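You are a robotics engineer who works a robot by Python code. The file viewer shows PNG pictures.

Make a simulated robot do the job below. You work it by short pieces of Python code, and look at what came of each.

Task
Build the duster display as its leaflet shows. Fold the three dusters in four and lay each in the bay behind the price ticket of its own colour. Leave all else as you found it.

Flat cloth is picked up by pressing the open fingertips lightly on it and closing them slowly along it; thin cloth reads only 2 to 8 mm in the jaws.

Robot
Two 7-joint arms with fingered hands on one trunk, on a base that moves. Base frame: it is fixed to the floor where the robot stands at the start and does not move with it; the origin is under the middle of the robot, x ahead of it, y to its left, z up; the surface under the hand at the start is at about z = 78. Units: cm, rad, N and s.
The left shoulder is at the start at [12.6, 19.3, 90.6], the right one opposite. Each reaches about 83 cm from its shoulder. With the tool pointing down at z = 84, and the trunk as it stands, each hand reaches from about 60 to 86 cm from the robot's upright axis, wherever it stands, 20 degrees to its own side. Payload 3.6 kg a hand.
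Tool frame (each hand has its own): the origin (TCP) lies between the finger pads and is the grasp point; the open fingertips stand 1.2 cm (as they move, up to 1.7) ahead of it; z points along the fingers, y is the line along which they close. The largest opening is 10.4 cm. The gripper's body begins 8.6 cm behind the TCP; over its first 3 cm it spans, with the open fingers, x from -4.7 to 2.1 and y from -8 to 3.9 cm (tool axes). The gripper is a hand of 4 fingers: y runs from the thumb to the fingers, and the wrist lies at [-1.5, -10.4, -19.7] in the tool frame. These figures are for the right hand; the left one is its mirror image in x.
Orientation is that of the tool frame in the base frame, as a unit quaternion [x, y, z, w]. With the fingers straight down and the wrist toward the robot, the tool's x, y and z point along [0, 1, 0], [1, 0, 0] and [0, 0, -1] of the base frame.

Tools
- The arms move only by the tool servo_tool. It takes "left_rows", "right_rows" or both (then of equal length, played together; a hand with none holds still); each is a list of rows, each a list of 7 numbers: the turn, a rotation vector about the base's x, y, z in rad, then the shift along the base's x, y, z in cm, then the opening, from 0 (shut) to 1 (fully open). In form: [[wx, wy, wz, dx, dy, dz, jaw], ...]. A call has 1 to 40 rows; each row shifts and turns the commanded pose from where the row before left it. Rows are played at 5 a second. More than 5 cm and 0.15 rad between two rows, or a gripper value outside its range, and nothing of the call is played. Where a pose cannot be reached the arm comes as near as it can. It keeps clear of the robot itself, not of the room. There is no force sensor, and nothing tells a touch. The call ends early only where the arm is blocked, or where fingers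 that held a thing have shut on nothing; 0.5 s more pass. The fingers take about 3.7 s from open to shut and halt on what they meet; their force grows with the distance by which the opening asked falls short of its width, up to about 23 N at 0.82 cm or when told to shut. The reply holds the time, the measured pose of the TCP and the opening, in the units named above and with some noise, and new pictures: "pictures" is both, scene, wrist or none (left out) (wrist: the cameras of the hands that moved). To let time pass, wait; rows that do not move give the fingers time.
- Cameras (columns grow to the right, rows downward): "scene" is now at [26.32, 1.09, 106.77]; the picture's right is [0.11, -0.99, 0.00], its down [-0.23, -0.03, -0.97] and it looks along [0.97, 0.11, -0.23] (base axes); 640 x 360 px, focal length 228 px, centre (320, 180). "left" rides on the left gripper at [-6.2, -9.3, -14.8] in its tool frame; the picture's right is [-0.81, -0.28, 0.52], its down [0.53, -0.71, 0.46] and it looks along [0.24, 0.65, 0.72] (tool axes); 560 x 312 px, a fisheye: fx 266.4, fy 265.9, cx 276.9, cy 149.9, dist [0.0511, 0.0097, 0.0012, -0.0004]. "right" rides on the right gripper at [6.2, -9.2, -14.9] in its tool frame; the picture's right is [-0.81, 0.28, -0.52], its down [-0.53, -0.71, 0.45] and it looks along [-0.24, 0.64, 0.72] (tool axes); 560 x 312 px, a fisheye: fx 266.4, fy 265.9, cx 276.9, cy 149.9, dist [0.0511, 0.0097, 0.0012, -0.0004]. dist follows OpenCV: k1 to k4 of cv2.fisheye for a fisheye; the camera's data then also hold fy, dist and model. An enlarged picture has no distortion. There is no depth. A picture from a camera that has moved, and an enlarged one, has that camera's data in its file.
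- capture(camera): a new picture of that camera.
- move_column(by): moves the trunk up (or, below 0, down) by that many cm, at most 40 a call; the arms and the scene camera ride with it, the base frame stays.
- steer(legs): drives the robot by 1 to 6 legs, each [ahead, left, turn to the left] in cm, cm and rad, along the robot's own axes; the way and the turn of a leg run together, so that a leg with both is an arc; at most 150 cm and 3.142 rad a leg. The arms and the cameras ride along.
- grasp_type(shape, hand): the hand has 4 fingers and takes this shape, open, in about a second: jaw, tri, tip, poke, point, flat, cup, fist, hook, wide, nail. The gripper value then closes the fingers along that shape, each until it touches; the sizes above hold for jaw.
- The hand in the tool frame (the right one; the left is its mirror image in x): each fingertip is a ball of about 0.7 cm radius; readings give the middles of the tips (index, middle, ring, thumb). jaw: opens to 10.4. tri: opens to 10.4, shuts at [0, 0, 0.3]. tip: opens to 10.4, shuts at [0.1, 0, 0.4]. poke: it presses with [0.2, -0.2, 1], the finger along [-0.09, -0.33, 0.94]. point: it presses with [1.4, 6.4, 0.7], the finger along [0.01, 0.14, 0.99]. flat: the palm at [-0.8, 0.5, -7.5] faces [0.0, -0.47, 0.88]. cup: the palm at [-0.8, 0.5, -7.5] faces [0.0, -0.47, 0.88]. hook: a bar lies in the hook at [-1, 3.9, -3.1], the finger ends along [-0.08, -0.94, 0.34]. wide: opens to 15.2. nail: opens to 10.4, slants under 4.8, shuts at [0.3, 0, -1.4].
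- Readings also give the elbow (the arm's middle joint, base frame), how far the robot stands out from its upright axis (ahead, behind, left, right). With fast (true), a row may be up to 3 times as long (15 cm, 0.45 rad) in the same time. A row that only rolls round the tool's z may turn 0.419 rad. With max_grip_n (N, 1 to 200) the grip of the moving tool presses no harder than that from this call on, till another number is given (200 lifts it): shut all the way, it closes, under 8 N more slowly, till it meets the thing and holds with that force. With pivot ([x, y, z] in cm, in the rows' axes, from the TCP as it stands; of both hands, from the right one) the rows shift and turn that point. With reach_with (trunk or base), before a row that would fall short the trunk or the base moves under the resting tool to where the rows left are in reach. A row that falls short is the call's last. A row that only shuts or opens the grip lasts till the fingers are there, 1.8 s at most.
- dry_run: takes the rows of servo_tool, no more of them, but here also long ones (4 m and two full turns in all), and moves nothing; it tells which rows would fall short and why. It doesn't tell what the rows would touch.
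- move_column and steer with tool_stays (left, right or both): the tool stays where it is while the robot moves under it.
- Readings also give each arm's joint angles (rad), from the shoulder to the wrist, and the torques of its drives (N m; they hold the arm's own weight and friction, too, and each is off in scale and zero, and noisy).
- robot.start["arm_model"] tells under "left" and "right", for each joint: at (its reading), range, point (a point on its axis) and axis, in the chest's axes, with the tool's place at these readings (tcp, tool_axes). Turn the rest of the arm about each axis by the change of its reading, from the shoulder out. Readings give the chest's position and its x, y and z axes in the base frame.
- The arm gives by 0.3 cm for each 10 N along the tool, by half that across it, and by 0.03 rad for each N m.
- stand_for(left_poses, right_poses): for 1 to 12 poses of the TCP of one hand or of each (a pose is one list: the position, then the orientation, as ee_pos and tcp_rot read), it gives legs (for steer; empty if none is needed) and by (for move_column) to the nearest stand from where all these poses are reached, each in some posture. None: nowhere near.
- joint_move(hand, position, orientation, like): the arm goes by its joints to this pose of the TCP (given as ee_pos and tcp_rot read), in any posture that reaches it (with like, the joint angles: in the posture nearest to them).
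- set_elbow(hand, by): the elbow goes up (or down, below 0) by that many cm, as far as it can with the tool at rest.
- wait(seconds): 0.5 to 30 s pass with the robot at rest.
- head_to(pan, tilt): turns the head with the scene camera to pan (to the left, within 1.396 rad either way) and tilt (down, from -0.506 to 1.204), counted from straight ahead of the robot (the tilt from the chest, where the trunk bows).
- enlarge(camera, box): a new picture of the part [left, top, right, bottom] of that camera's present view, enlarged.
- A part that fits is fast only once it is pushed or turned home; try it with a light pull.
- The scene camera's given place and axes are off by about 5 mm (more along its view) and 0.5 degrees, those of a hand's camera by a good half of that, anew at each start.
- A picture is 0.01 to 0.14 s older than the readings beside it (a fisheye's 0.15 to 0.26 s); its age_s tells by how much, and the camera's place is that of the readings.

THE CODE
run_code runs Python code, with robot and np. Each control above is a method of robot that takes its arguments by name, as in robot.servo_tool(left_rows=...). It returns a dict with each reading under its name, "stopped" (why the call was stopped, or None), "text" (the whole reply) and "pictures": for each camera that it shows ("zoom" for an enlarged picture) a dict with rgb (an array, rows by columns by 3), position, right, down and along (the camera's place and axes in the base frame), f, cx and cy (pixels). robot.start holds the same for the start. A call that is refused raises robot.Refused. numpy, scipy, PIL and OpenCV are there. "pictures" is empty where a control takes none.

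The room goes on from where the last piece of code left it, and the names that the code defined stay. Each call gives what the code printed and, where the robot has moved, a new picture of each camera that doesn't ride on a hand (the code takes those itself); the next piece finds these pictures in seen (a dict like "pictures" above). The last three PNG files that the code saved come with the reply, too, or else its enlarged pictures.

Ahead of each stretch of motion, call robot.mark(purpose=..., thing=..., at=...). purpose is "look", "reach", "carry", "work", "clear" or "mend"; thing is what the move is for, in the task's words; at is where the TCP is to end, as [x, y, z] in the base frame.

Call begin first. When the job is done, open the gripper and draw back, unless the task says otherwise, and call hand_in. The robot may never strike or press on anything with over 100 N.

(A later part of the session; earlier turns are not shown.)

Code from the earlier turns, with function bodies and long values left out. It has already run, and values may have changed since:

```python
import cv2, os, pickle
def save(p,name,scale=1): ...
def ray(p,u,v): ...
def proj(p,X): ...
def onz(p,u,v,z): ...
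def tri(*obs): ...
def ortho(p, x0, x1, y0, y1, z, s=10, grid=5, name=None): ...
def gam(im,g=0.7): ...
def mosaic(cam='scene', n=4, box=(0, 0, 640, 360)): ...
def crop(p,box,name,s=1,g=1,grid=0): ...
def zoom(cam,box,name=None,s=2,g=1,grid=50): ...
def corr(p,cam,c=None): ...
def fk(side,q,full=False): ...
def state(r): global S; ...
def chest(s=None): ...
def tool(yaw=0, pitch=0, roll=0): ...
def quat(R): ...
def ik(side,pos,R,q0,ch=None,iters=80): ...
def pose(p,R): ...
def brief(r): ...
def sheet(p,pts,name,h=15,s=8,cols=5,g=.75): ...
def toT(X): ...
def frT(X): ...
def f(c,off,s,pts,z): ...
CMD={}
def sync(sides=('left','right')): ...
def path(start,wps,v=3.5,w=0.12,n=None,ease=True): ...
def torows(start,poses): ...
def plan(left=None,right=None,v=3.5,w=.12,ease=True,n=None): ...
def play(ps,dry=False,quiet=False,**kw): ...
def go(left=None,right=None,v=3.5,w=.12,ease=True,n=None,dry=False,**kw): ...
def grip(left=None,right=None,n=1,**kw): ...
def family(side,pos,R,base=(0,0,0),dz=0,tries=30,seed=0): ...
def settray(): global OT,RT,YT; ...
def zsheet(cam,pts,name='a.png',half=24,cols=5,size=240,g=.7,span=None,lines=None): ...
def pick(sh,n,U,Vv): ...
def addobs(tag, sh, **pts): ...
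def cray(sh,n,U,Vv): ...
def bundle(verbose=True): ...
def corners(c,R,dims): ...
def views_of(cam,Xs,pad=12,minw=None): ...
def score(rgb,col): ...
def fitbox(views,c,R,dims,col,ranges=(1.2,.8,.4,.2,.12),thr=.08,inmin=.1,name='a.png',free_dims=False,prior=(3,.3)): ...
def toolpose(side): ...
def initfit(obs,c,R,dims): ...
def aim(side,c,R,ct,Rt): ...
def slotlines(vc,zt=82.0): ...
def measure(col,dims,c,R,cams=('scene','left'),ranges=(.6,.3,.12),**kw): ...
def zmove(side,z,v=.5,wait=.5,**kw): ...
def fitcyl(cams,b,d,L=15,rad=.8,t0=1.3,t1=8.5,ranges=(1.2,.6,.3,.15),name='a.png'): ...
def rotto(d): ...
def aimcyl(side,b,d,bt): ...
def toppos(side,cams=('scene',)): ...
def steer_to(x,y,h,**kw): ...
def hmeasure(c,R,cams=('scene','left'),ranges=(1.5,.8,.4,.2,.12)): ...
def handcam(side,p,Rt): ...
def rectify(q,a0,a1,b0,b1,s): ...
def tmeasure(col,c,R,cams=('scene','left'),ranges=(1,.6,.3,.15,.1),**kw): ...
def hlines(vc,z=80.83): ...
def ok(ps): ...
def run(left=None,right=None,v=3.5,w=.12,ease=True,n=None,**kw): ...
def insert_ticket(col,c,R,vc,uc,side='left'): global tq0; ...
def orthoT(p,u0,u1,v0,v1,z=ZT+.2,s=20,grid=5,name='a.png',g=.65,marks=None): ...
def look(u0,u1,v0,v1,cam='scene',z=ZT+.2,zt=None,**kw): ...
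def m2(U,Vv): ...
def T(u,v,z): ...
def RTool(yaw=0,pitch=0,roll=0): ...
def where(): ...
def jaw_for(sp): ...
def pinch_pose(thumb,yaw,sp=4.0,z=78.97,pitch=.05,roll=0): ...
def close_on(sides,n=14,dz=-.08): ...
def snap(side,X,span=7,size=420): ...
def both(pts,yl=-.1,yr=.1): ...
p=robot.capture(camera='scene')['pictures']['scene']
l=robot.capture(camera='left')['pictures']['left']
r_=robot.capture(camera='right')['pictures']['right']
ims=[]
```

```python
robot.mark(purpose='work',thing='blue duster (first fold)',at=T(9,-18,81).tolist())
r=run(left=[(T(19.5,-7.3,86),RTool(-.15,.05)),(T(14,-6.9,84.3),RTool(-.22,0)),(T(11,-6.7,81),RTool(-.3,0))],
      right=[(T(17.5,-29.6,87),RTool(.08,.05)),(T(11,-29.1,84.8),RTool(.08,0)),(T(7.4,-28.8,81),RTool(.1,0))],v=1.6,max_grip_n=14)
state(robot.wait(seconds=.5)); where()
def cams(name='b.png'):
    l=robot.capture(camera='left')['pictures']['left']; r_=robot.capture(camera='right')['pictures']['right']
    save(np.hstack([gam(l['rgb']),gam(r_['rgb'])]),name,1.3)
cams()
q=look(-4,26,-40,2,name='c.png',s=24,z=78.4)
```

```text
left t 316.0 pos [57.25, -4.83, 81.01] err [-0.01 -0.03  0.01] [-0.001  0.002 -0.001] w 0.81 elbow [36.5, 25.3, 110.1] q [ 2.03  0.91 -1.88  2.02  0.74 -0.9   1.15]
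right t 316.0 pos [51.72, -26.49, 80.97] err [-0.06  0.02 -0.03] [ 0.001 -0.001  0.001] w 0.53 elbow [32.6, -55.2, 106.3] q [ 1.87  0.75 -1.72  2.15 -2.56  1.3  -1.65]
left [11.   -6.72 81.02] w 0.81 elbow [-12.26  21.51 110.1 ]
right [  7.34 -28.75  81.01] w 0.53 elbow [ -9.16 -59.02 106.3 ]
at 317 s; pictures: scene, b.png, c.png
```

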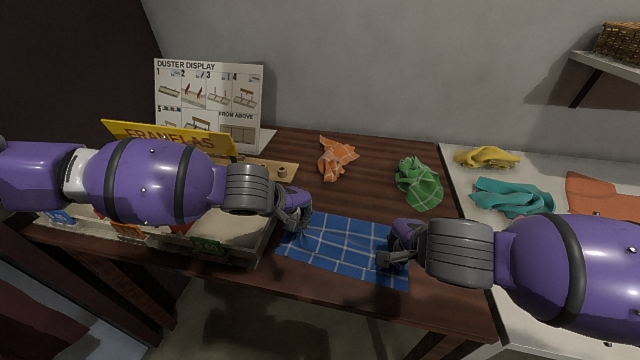

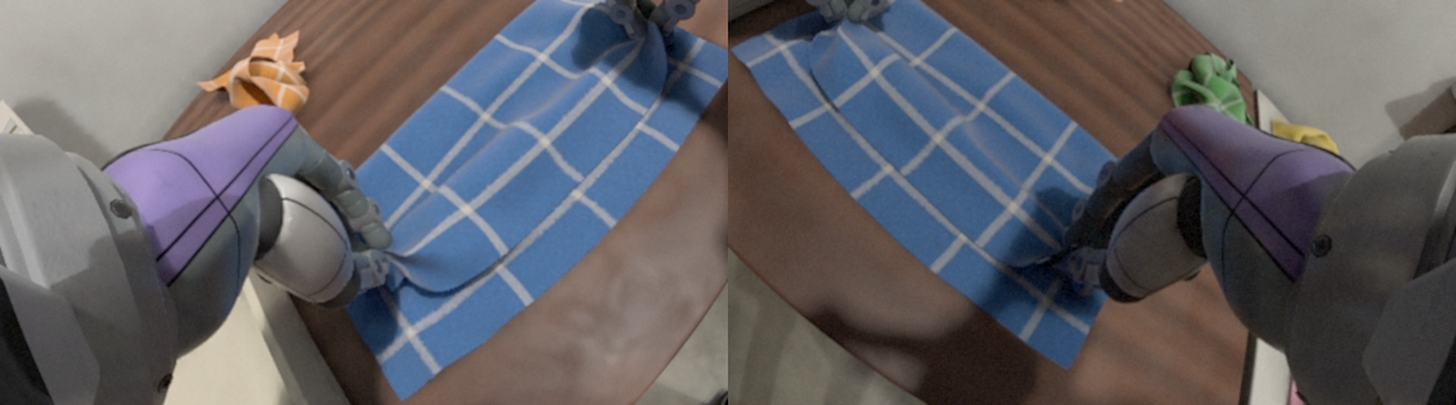

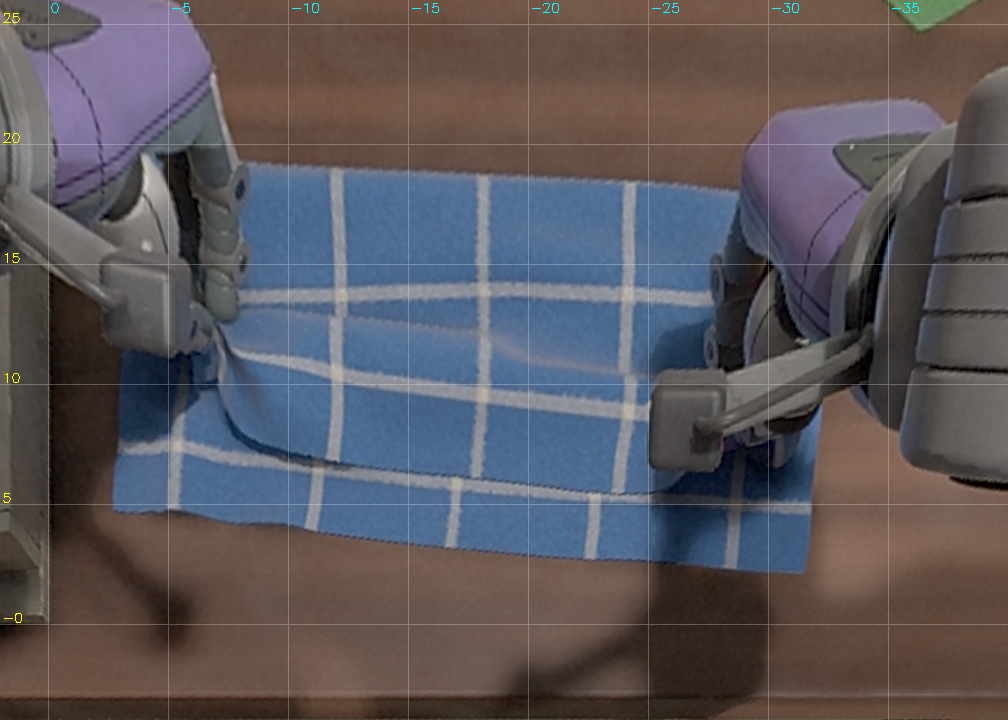

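```python
robot.mark(purpose='work',thing='blue duster (first fold)',at=T(7,-17,79.7).tolist())
r=run(left=[(T(9.6,-6.0,80.5),RTool(-.5,0)),(T(9.1,-5.8,79.7),RTool(-.65,0))],
      right=[(T(5.4,-28.1,80.5),RTool(.35,0)),(T(4.8,-27.9,79.7),RTool(.5,0))],v=1.0,w=.1,max_grip_n=14)
state(robot.wait(seconds=.5)); where()
cams()
q=look(-4,26,-40,2,name='c.png',s=24,z=78.4)
```

```text
left t 318.0 pos [55.47, -3.72, 79.74] err [0.02 0.02 0.04] [-0.004  0.    -0.001] w 0.81 elbow [34.8, 27.1, 110.9] q [ 2.07  0.99 -1.97  1.99  0.96 -0.61  0.66]
right t 318.0 pos [49.24, -25.39, 79.76] err [-0.03 -0.    0.06] [-0.002 -0.006 -0.001] w 0.53 elbow [30.7, -57.3, 106.9] q [ 1.88  0.84 -1.79  2.19 -2.54  1.   -1.99]
left [ 9.18 -5.82 79.74] w 0.81 elbow [-14.11  23.16 110.9 ]
right [  4.75 -27.92  79.74] w 0.5 elbow [-10.97 -61.28 106.9 ]
at 319 s; pictures: scene, b.png, c.png
```

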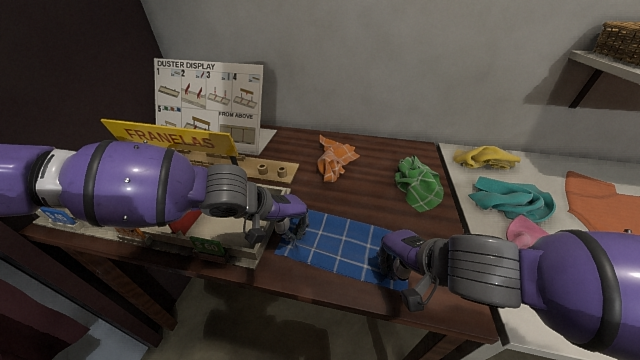

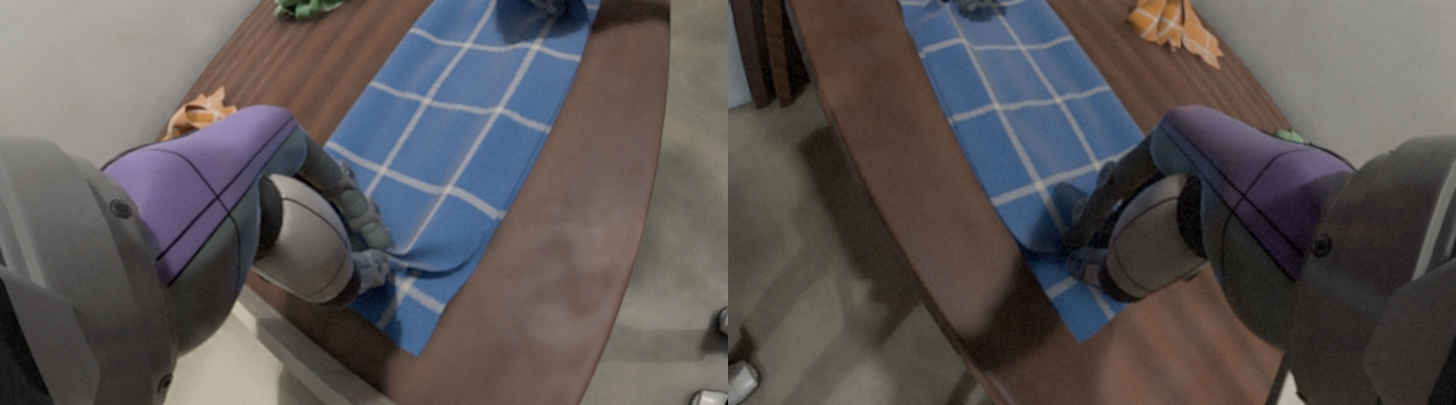

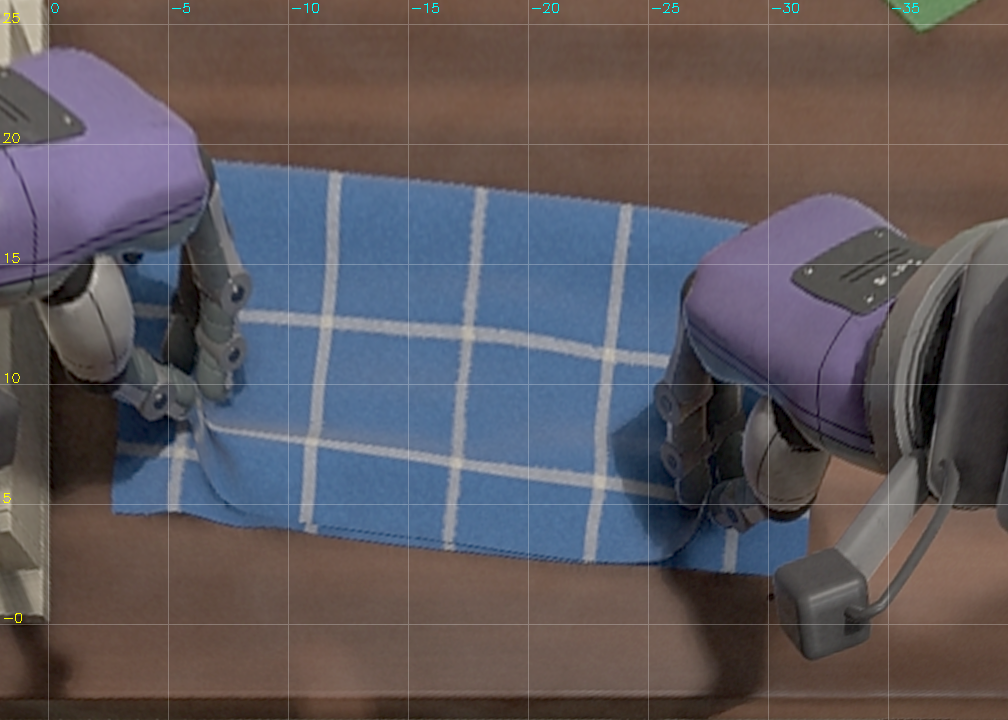

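```python
robot.mark(purpose='clear',thing='blue duster',at=T(6,-17,86).tolist())
def release_ps(s,back=1.3,jaw=.38,K=8,dz=0.1):
    p,R,j=CMD[s]; y=R[:,1].copy(); y[2]=0; y/=np.linalg.norm(y)
    return [(p-y*back*k/K+[0,0,dz*k/K],R,j+(jaw-j)*k/K) for k in range(1,K+1)]
ps={s:release_ps(s) for s in('left','right')}
for s in ps:
    p,R,j=ps[s][-1]
    ps[s]+=[(p+[0,0,h],R,j) for h in(.3,1.2,2.8,4.6,6,6.5)]
r=play(ps,max_grip_n=14)
state(robot.wait(seconds=.5)); where()
cams()
q=look(-4,26,-40,2,name='c.png',s=24,z=78.4)
```

```text
left t 322.0 pos [54.47, -2.84, 86.27] err [-0.01  0.02 -0.03] [-0.003  0.001  0.001] w 3.81 elbow [32.8, 28.9, 113.8] q [ 2.24  1.08 -1.96  2.1   1.14 -0.72  0.56]
right t 322.0 pos [48.0, -25.86, 86.29] err [-0.08  0.05 -0.01] [ 0.001 -0.006 -0.003] w 3.86 elbow [29.9, -58.5, 110.4] q [ 2.02  0.9  -1.74  2.32 -2.36  1.09 -2.02]
left [ 8.05 -4.99 86.24] w 3.81 elbow [-16.26  24.78 113.8 ]
right [  3.58 -28.49  86.29] w 3.86 elbow [-11.66 -62.65 110.4 ]
at 322 s; pictures: scene, b.png, c.png
```

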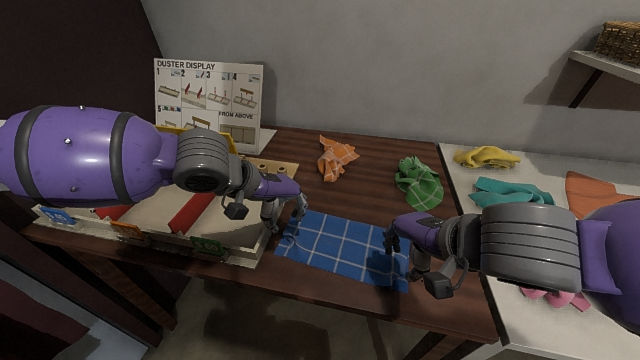

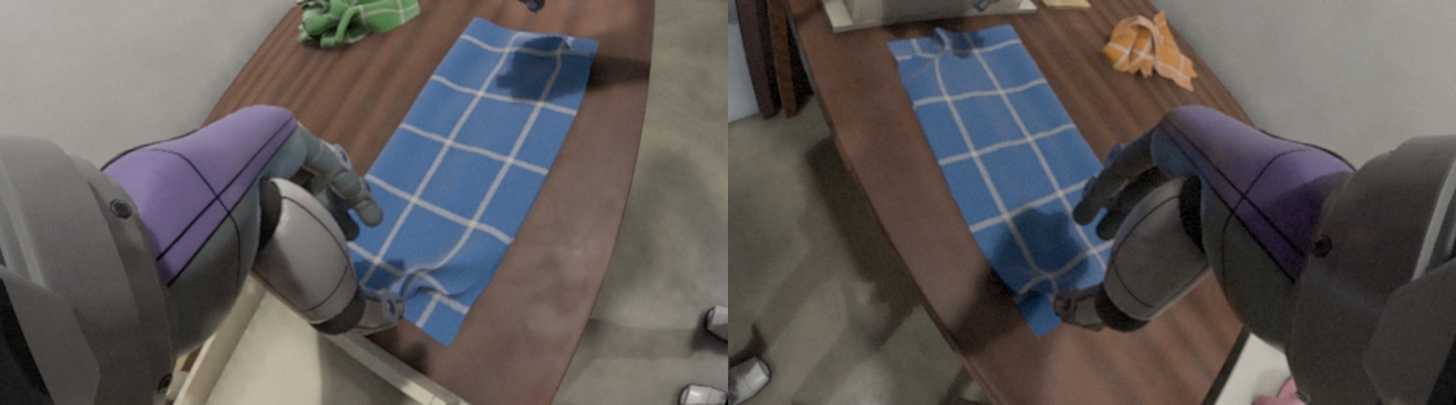

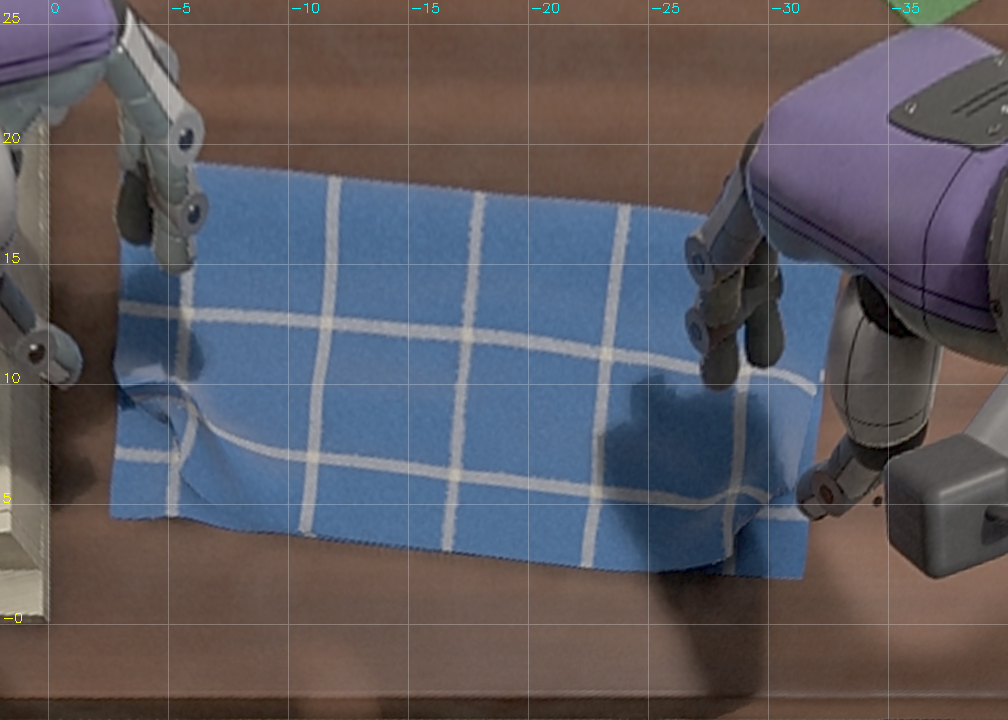

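```python
def zz(cam,X,span=12,size=500,g=.55):
    X=np.array(X,float); d=span/2
    P=np.array([X+[a,b,0] for a in(-d,d) for b in(-d,d)])
    v=views_of(cam,P,pad=0)
    if not v: return np.zeros((size,size,3),np.uint8)
    im=gam(v[0]['rgb'],g); s=size/max(im.shape[:2]); im=cv2.resize(im,None,fx=s,fy=s,interpolation=cv2.INTER_CUBIC)
    o=np.zeros((size,size,3),np.uint8); o[:min(size,im.shape[0]),:min(size,im.shape[1])]=im[:size,:size]; return o
A=T(8,-5,78.4); B=T(5,-29,78.4)
save(np.vstack([np.hstack([zz(c,X,9) for c in('scene','left','right')]) for X in(A,B)]),'a.png')
```

```text
at 322 s; pictures: a.png
```

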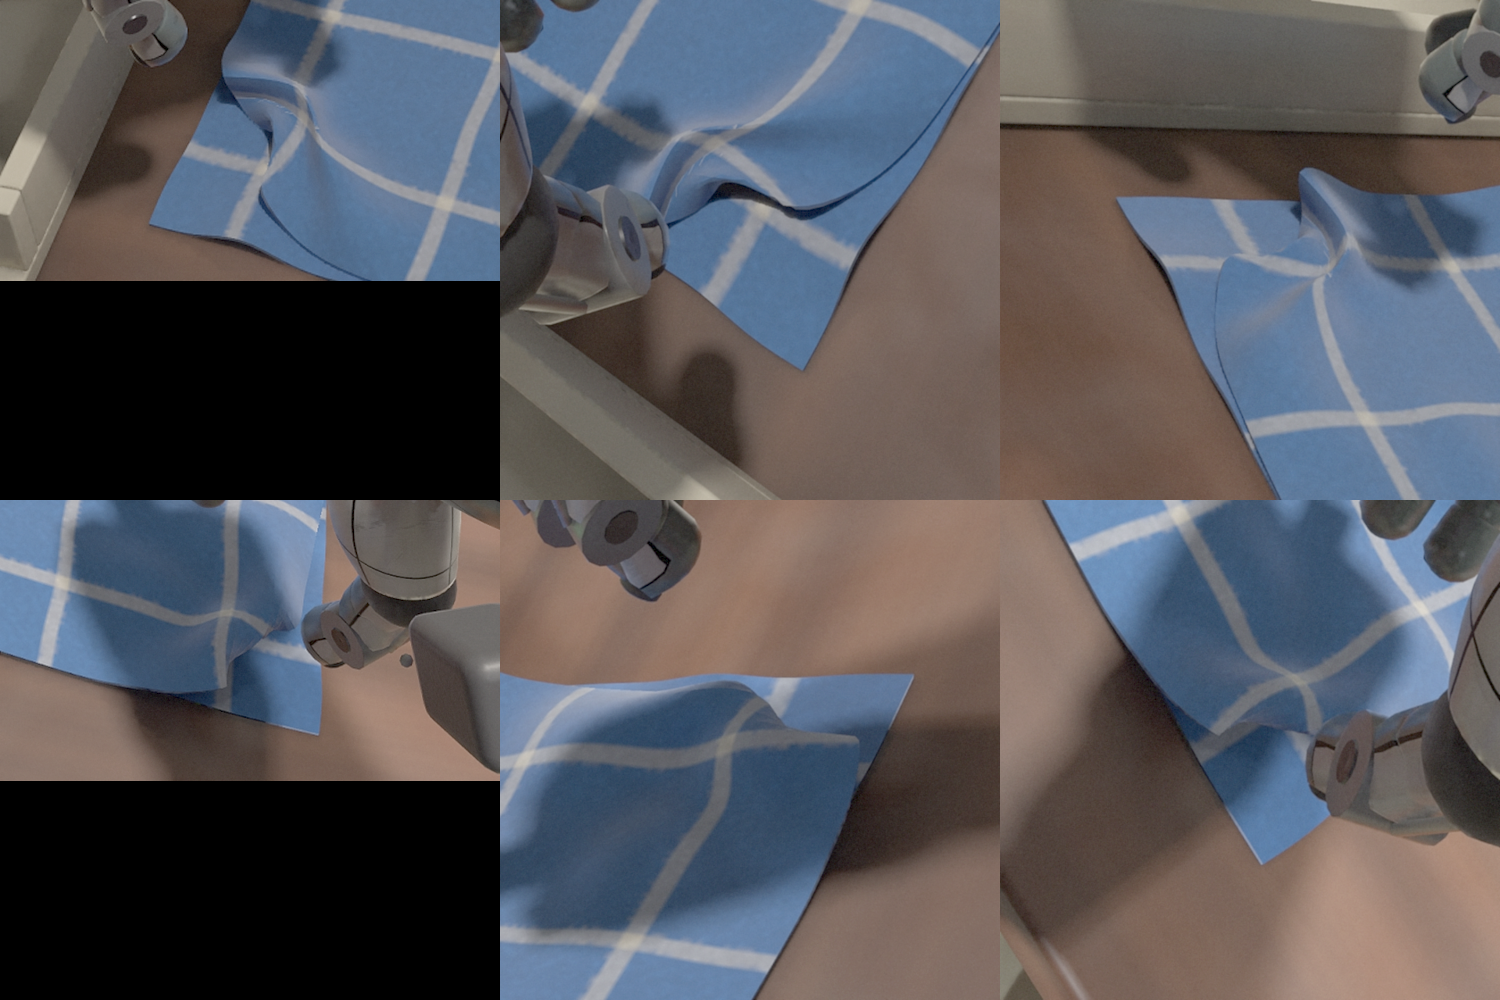

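```python
yawS=-np.pi/2-.085
robot.mark(purpose='reach',thing='blue duster (middle line)',at=T(10.5,-17.25,79.35).tolist())
jS=jaw_for(5.7)
r=run(left=[(T(10,-14,85),RTool(-1.35,0),jS),(T(10.5,-17.25,81.5),RTool(yawS,0),jS),(T(10.5,-17.25,79.6),RTool(yawS,0),jS)],
      right=[(T(4,-36,91),RTool(.25,0),.38),(T(5,-42,95),RTool(0,0),.38)],v=2.5,w=.13)
tq0=np.array(S['left_joint torques'])
zmove('left',79.35,v=.25)
print(toT(np.array(S['left_fingertips'])) if not isinstance(S['left_fingertips'],dict) else S['left_fingertips'])
X=np.array(S['left_ee_pos'])-[0,0,1]
save(np.hstack([zz(c,X,9) for c in('scene','left','right')]),'a.png')
```

```text
left t 325.1 pos [55.93, -15.3, 79.6] err [ 0.07 -0.03  0.  ] [ 0.004 -0.002  0.   ] w 4.26 elbow [42.0, 16.4, 107.8] q [ 1.96  0.57 -1.76  1.47  2.02 -0.86 -1.01]
right t 325.1 pos [48.23, -39.48, 95.02] err [-0.03 -0.03  0.02] [ 0.004 -0.002 -0.003] w 3.86 elbow [20.9, -63.7, 114.0] q [ 2.23  1.24 -1.62  2.37 -2.1   1.33 -1.93]
cmd z 79.35  meas 79.36  err [ 0.06 -0.    0.01] tq [-0.9 -0.2  0.2  0.1  0.1 -0.1 -0. ] w 4.26
[[-47.61  -4.03   0.46]
 [-45.78  -3.9    0.38]
 [-43.89  -7.26  -5.53]
 [-46.27  -9.72   0.27]]
at 326 s; pictures: scene, a.png
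```

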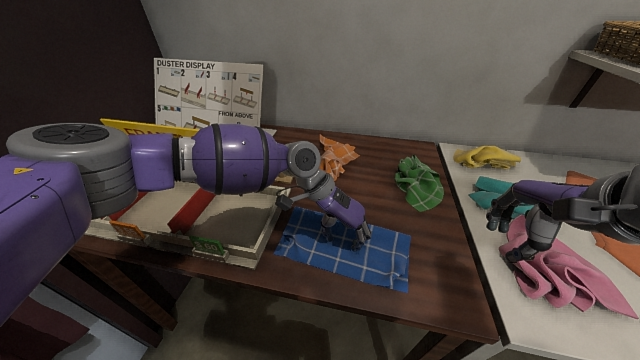

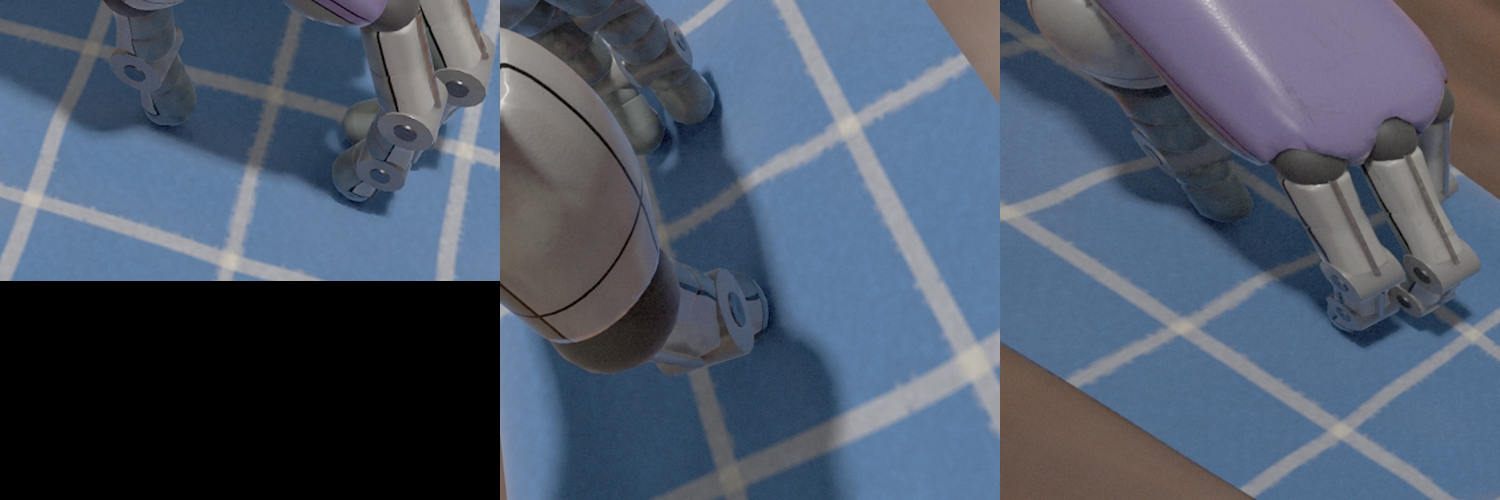

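```python
robot.mark(purpose='work',thing='blue duster (pinch at the middle line)',at=T(10.5,-17.25,79.2).tolist())
zmove('left',79.24,v=.2,wait=0)
print(S['left_fingertips'])
def slow_close(sides,dz=-.06,step=.035,n=14):
    K=int(np.ceil(max(CMD[s][2] for s in sides)/step))
    ps={s:[] for s in sides}
    for k in range(1,K+1):
        for s in sides:
            e=(CMD[s][0]+[0,0,dz*k/K],CMD[s][1],CMD[s][2]*(1-k/K)); ps[s]+=[e,e]
    for s in sides: ps[s]+=[ps[s][-1]]
    r=play(ps,max_grip_n=n)
    for s in sides: print(s,'tips',S[s+'_fingertips'])
slow_close(['left'])
X=np.array(S['left_ee_pos'])-[0,0,1]
save(np.hstack([zz(c,X,12) for c in('scene','left','right')]),'a.png')
q=look(-4,26,-40,2,name='c.png',s=24,z=78.4)
```

```text
cmd z 79.24  meas 79.32  err [ 0.06 -0.    0.08] tq [-1.9 -1.  -0.4 -0.5 -0.  -0.2 -0. ] w 4.34
[[-0.9, 2.88, 0.46], [0.9, 3.01, 0.28], [2.52, -0.66, -5.53], [-0.06, -2.9, 0.27]]
left t 333.9 pos [55.95, -15.3, 79.27] err [ 0.09 -0.03  0.09] [ 0.002 -0.002  0.   ] w 0.11 elbow [42.0, 16.4, 107.61] q [ 1.95  0.57 -1.76  1.46  2.02 -0.85 -1.02]
left tips [[-0.9, 0.65, 0.42], [0.88, 0.51, 0.3], [2.54, -0.56, -6.3], [-0.08, -0.15, 0.08]]
at 335 s; pictures: scene, a.png, c.png
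```

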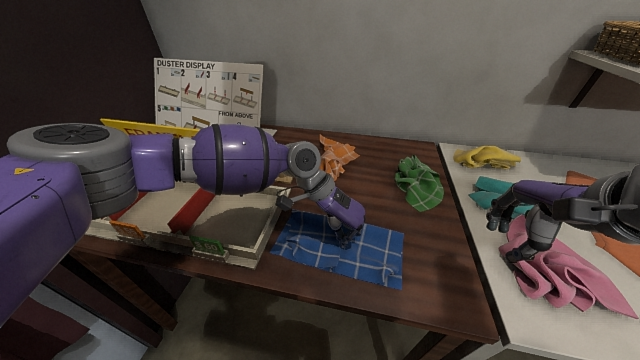

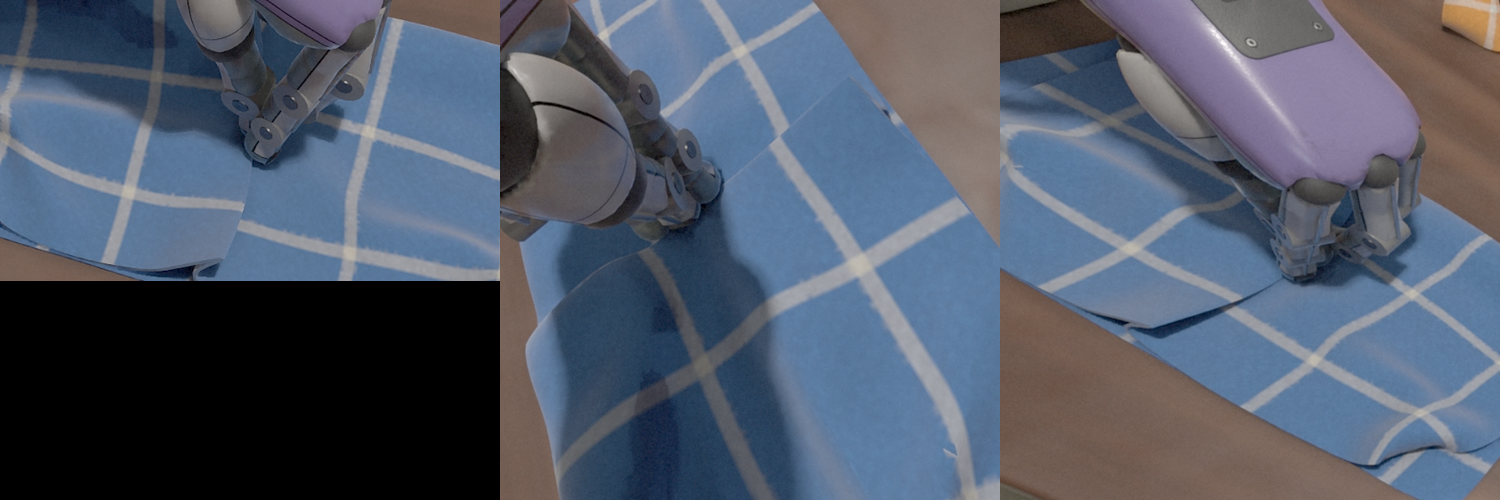

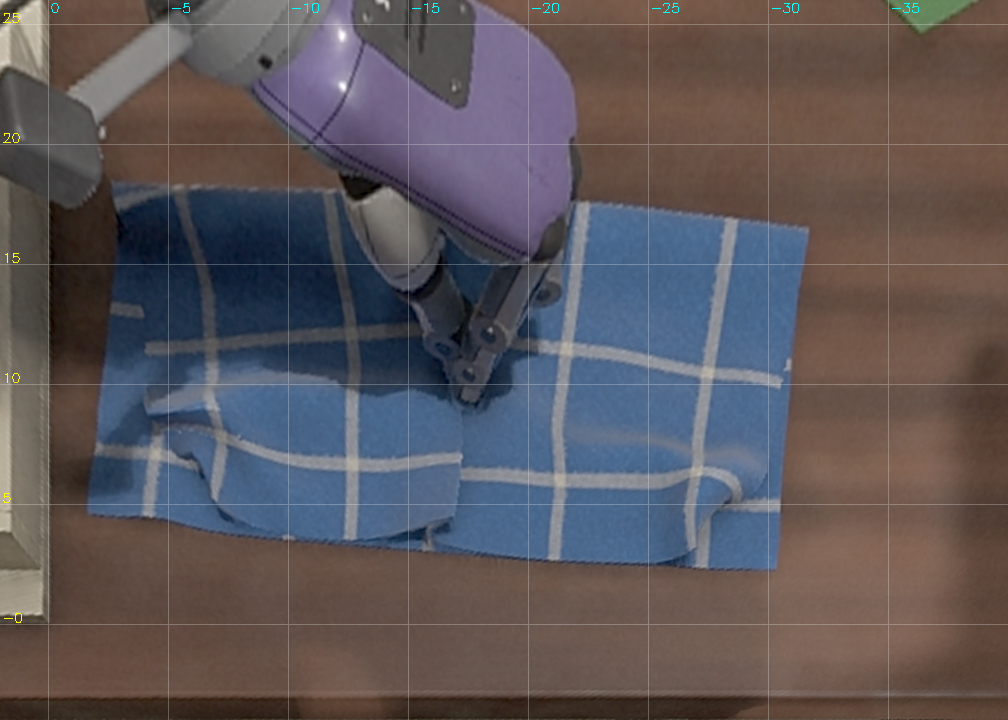

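```python
robot.mark(purpose='mend',thing='blue duster (smooth the pleat)',at=T(10.5,-17.25,83).tolist())
p,R,j=CMD['left']
K=10
ps={'left':[(p+[0,0,.08*k/K],R,.43*k/K) for k in range(1,K+1)]}
pe=ps['left'][-1][0]
ps['left']+=[(pe+[0,0,h],R,.43) for h in(0,.5,1.8,3.2,3.8)]
r=play(ps,max_grip_n=14)
state(robot.wait(seconds=.5))
q=look(-4,26,-40,2,name='c.png',s=24,z=78.4)
A=T(8,-5,78.4); B=T(5,-29,78.4)
save(np.vstack([np.hstack([zz(c,X,12) for c in('scene','left','right')]) for X in(A,B)]),'a.png')
```

```text
left t 339.2 pos [55.9, -15.24, 83.11] err [0.04 0.03 0.05] [ 0.004 -0.002  0.   ] w 4.2 elbow [42.0, 17.0, 109.9] q [ 2.03  0.6  -1.76  1.52  2.04 -0.89 -0.97]
at 340 s; pictures: scene, c.png, a.png
```

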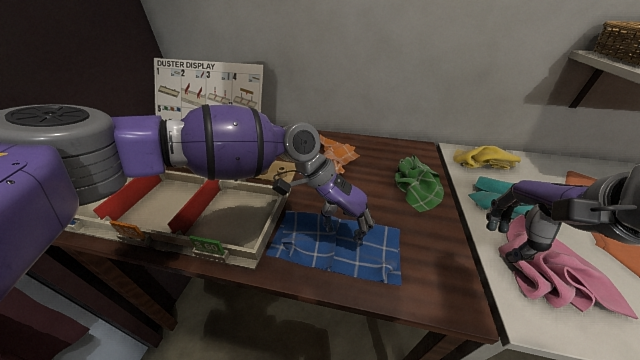

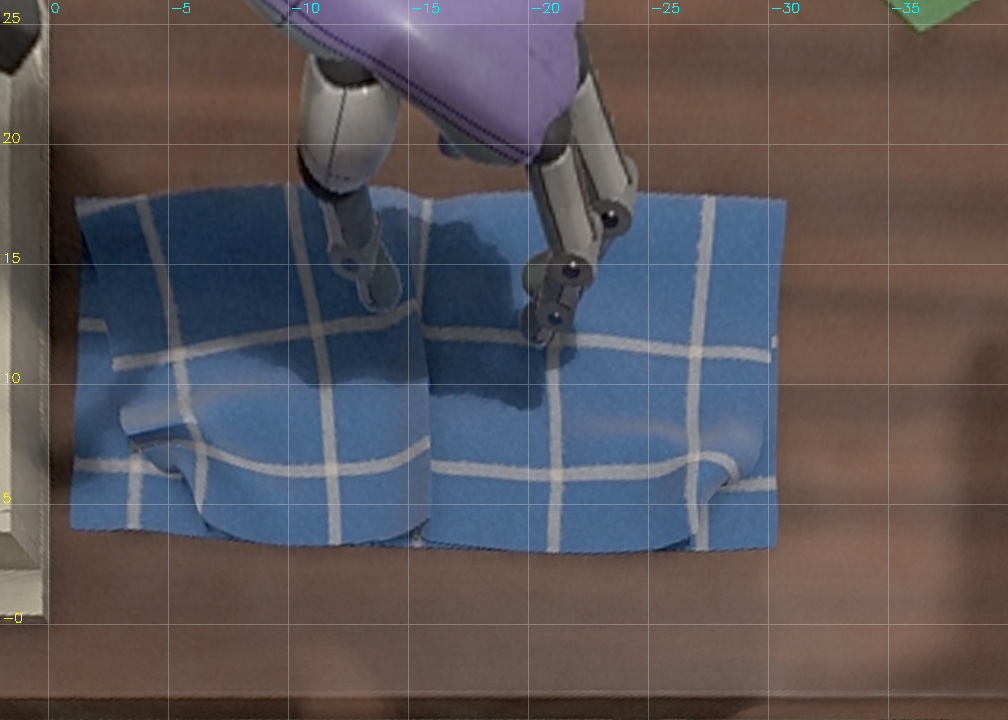

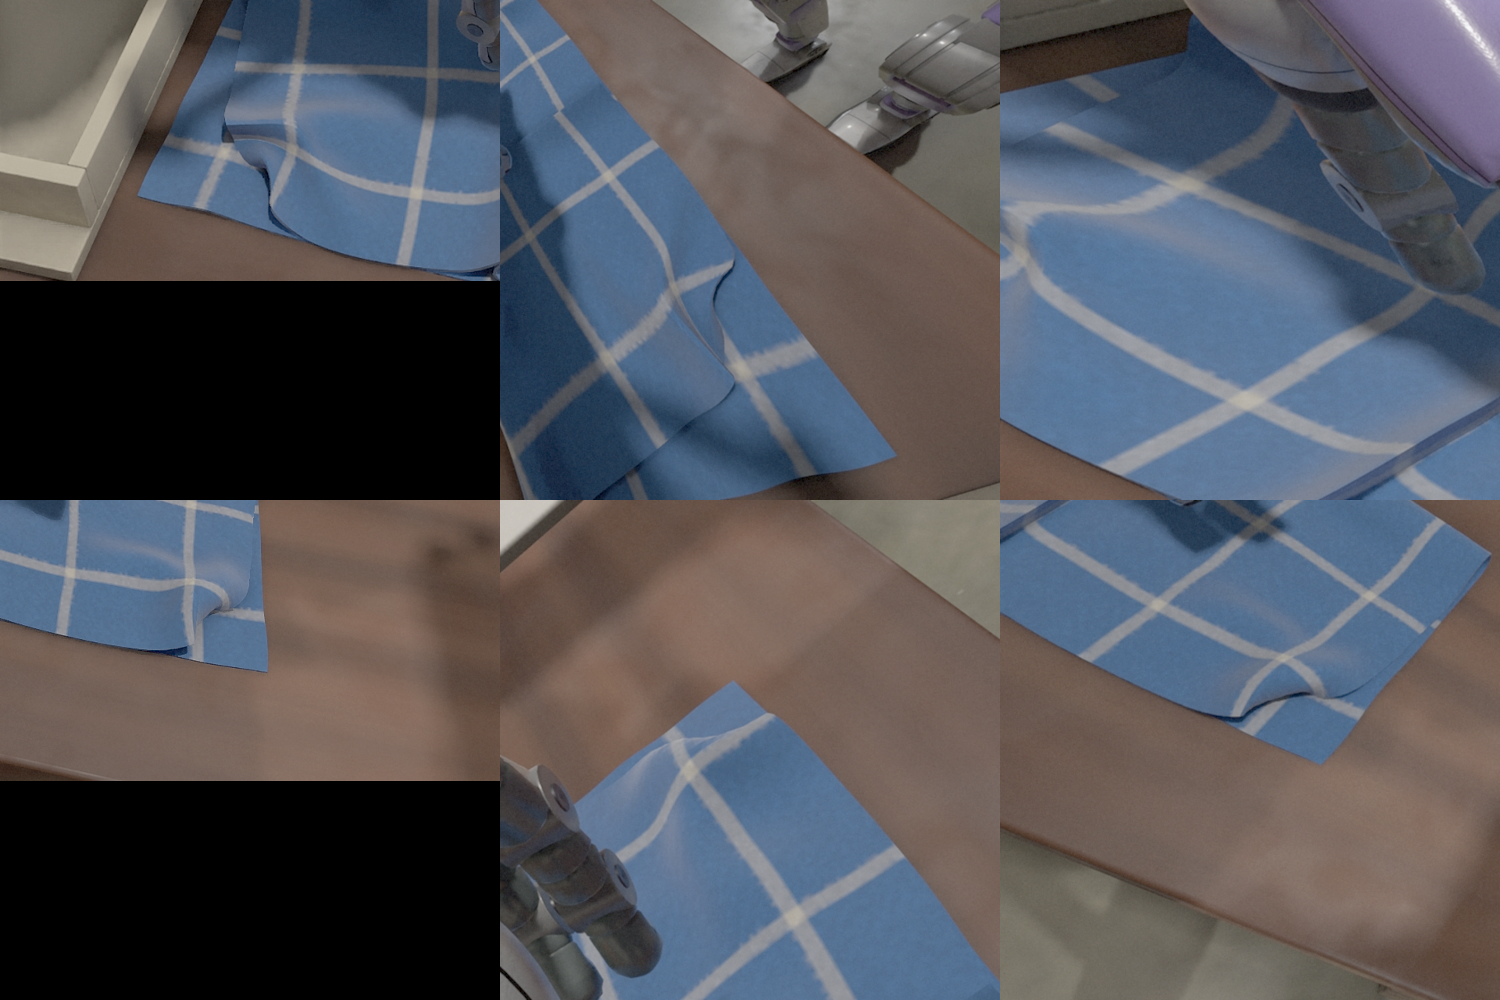

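```python
yawS=-np.pi/2-.03
robot.mark(purpose='reach',thing='blue duster (short end)',at=T(10.4,-28.25,79.05).tolist())
jS=jaw_for(6.5)
r=run(left=[(T(10.4,-25,83),RTool(yawS,0),jS),(T(10.4,-28.25,81.2),RTool(yawS,0),jS),(T(10.4,-28.25,79.4),RTool(yawS,0),jS)],v=2.5,w=.13)
tq0=np.array(S['left_joint torques'])
zmove('left',79.08,v=.2)
print(S['left_fingertips'])
X=np.array(S['left_ee_pos'])-[0,0,1]
save(np.hstack([zz(c,X,9) for c in('scene','left','right')]),'a.png')
```

```text
left t 341.5 pos [54.88, -26.2, 79.42] err [0.06 0.02 0.02] [ 0.006  0.004 -0.004] w 5.07 elbow [44.3, 8.0, 107.9] q [ 1.98  0.29 -1.81  1.35  1.96 -0.75 -0.78]
cmd z 79.08  meas 79.26  err [0.05 0.03 0.18] tq [-0.4 -0.6 -1.  -0.4 -0.2 -0.1 -0. ] w 5.12
[[-0.91, 3.3, 0.38], [0.84, 3.33, 0.34], [2.47, -0.72, -5.53], [0.02, -3.3, 0.27]]
at 343 s; pictures: scene, a.png
```

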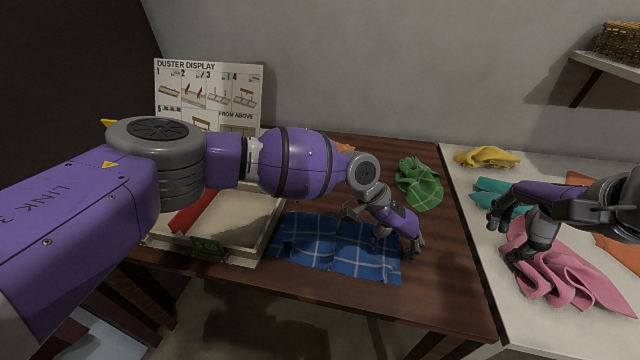

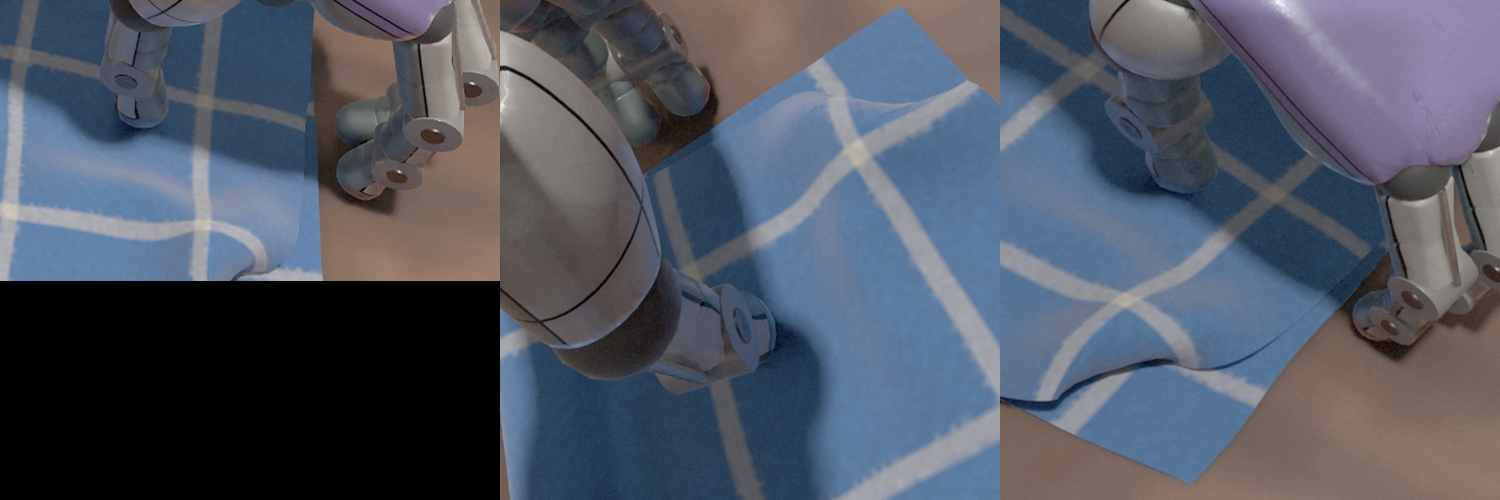

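```python
robot.mark(purpose='work',thing='blue duster (pinch both layers at the end)',at=T(10.4,-25.6,79.0).tolist())
def sweep_pose(Pfix,yaw,pitch,jaw,fixed='thumb'):
    R=RTool(yaw,pitch); sp=1.35+10.4*jaw
    loc=np.array([0,-sp/2,.28]) if fixed=='thumb' else np.array([0,sp/2,.36])
    return (Pfix-R@loc,R,jaw)
p,R,j=CMD['left']; Pth=p+R@np.array([0,-3.25,.28])+[0,0,.04]
r=play({'left':[sweep_pose(Pth,yawS,-.02,j),sweep_pose(Pth,yawS,-.04,j),sweep_pose(Pth,yawS,-.04,j)]},max_grip_n=14)
print(S['left_fingertips'],(np.array(S['left_joint torques'])-tq0).round(2))
js=np.arange(j-.035,j-.22,-.035)
ps=[]
for jj in js:
    e=sweep_pose(Pth,yawS,-.04-.04*(j-jj)/j,jj); ps+=[e,e]
r=play({'left':ps},max_grip_n=14)
print(S['left_fingertips'],(np.array(S['left_joint torques'])-tq0).round(2))
X=np.array(S['left_ee_pos'])-[0,0,1]
save(np.hstack([zz(c,X,9) for c in('scene','left','right')]),'a.png')
j0=j
```

```text
left t 343.8 pos [54.85, -26.27, 79.29] err [ 0.03 -0.05  0.3 ] [-0.    -0.002 -0.004] w 5.21 elbow [44.41, 7.3, 108.3] q [ 1.99  0.27 -1.83  1.35  1.94 -0.76 -0.74]
[[-0.91, 3.3, 0.38], [0.75, 3.19, 0.41], [2.47, -0.72, -5.53], [-0.01, -3.43, 0.27]] [-1.85  0.4  -1.27 -0.33 -0.29 -0.31 -0.07]
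left t 346.6 pos [55.05, -25.17, 79.3] err [ 0.11 -0.03  0.3 ] [-0.005  0.004 -0.   ] w 2.83 elbow [44.3, 8.0, 108.5] q [ 2.    0.29 -1.83  1.36  1.93 -0.78 -0.74]
[[-1.01, 2.11, 0.43], [0.8, 2.21, 0.41], [2.57, -0.71, -5.67], [0.1, -2.34, 0.26]] [-2.11 -0.62 -1.63 -0.15 -0.14 -0.28 -0.05]
at 347 s; pictures: scene, a.png
```

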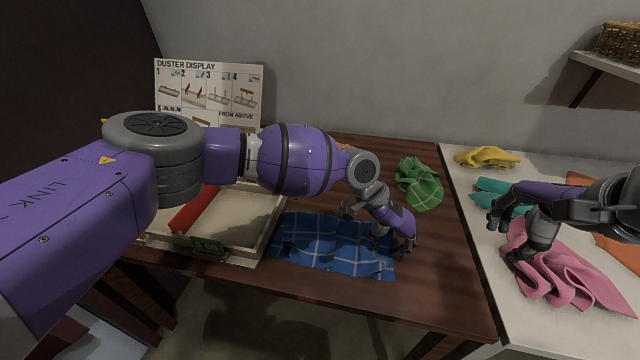

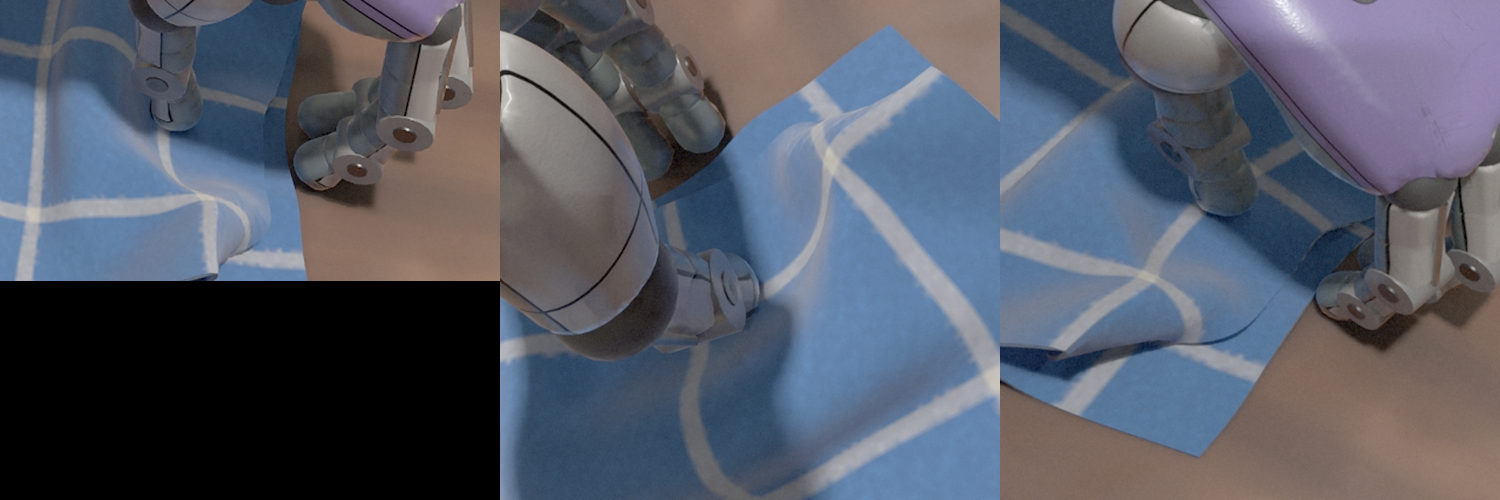

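```python
q=look(-4,26,-40,2,name='c.png',s=24,z=78.4)
X=T(10.4,-24,78.4)
save(np.hstack([zz(c,X,20,size=700) for c in('left','right')]),'a.png')
where()
```

```text
left [ 10.54 -27.19  79.3 ] w 2.83 elbow [ -3.01   4.94 108.5 ]
right [  4.9  -41.96  94.99] w 3.86 elbow [-20.19 -68.5  114.1 ]
at 347 s; pictures: c.png, a.png
```

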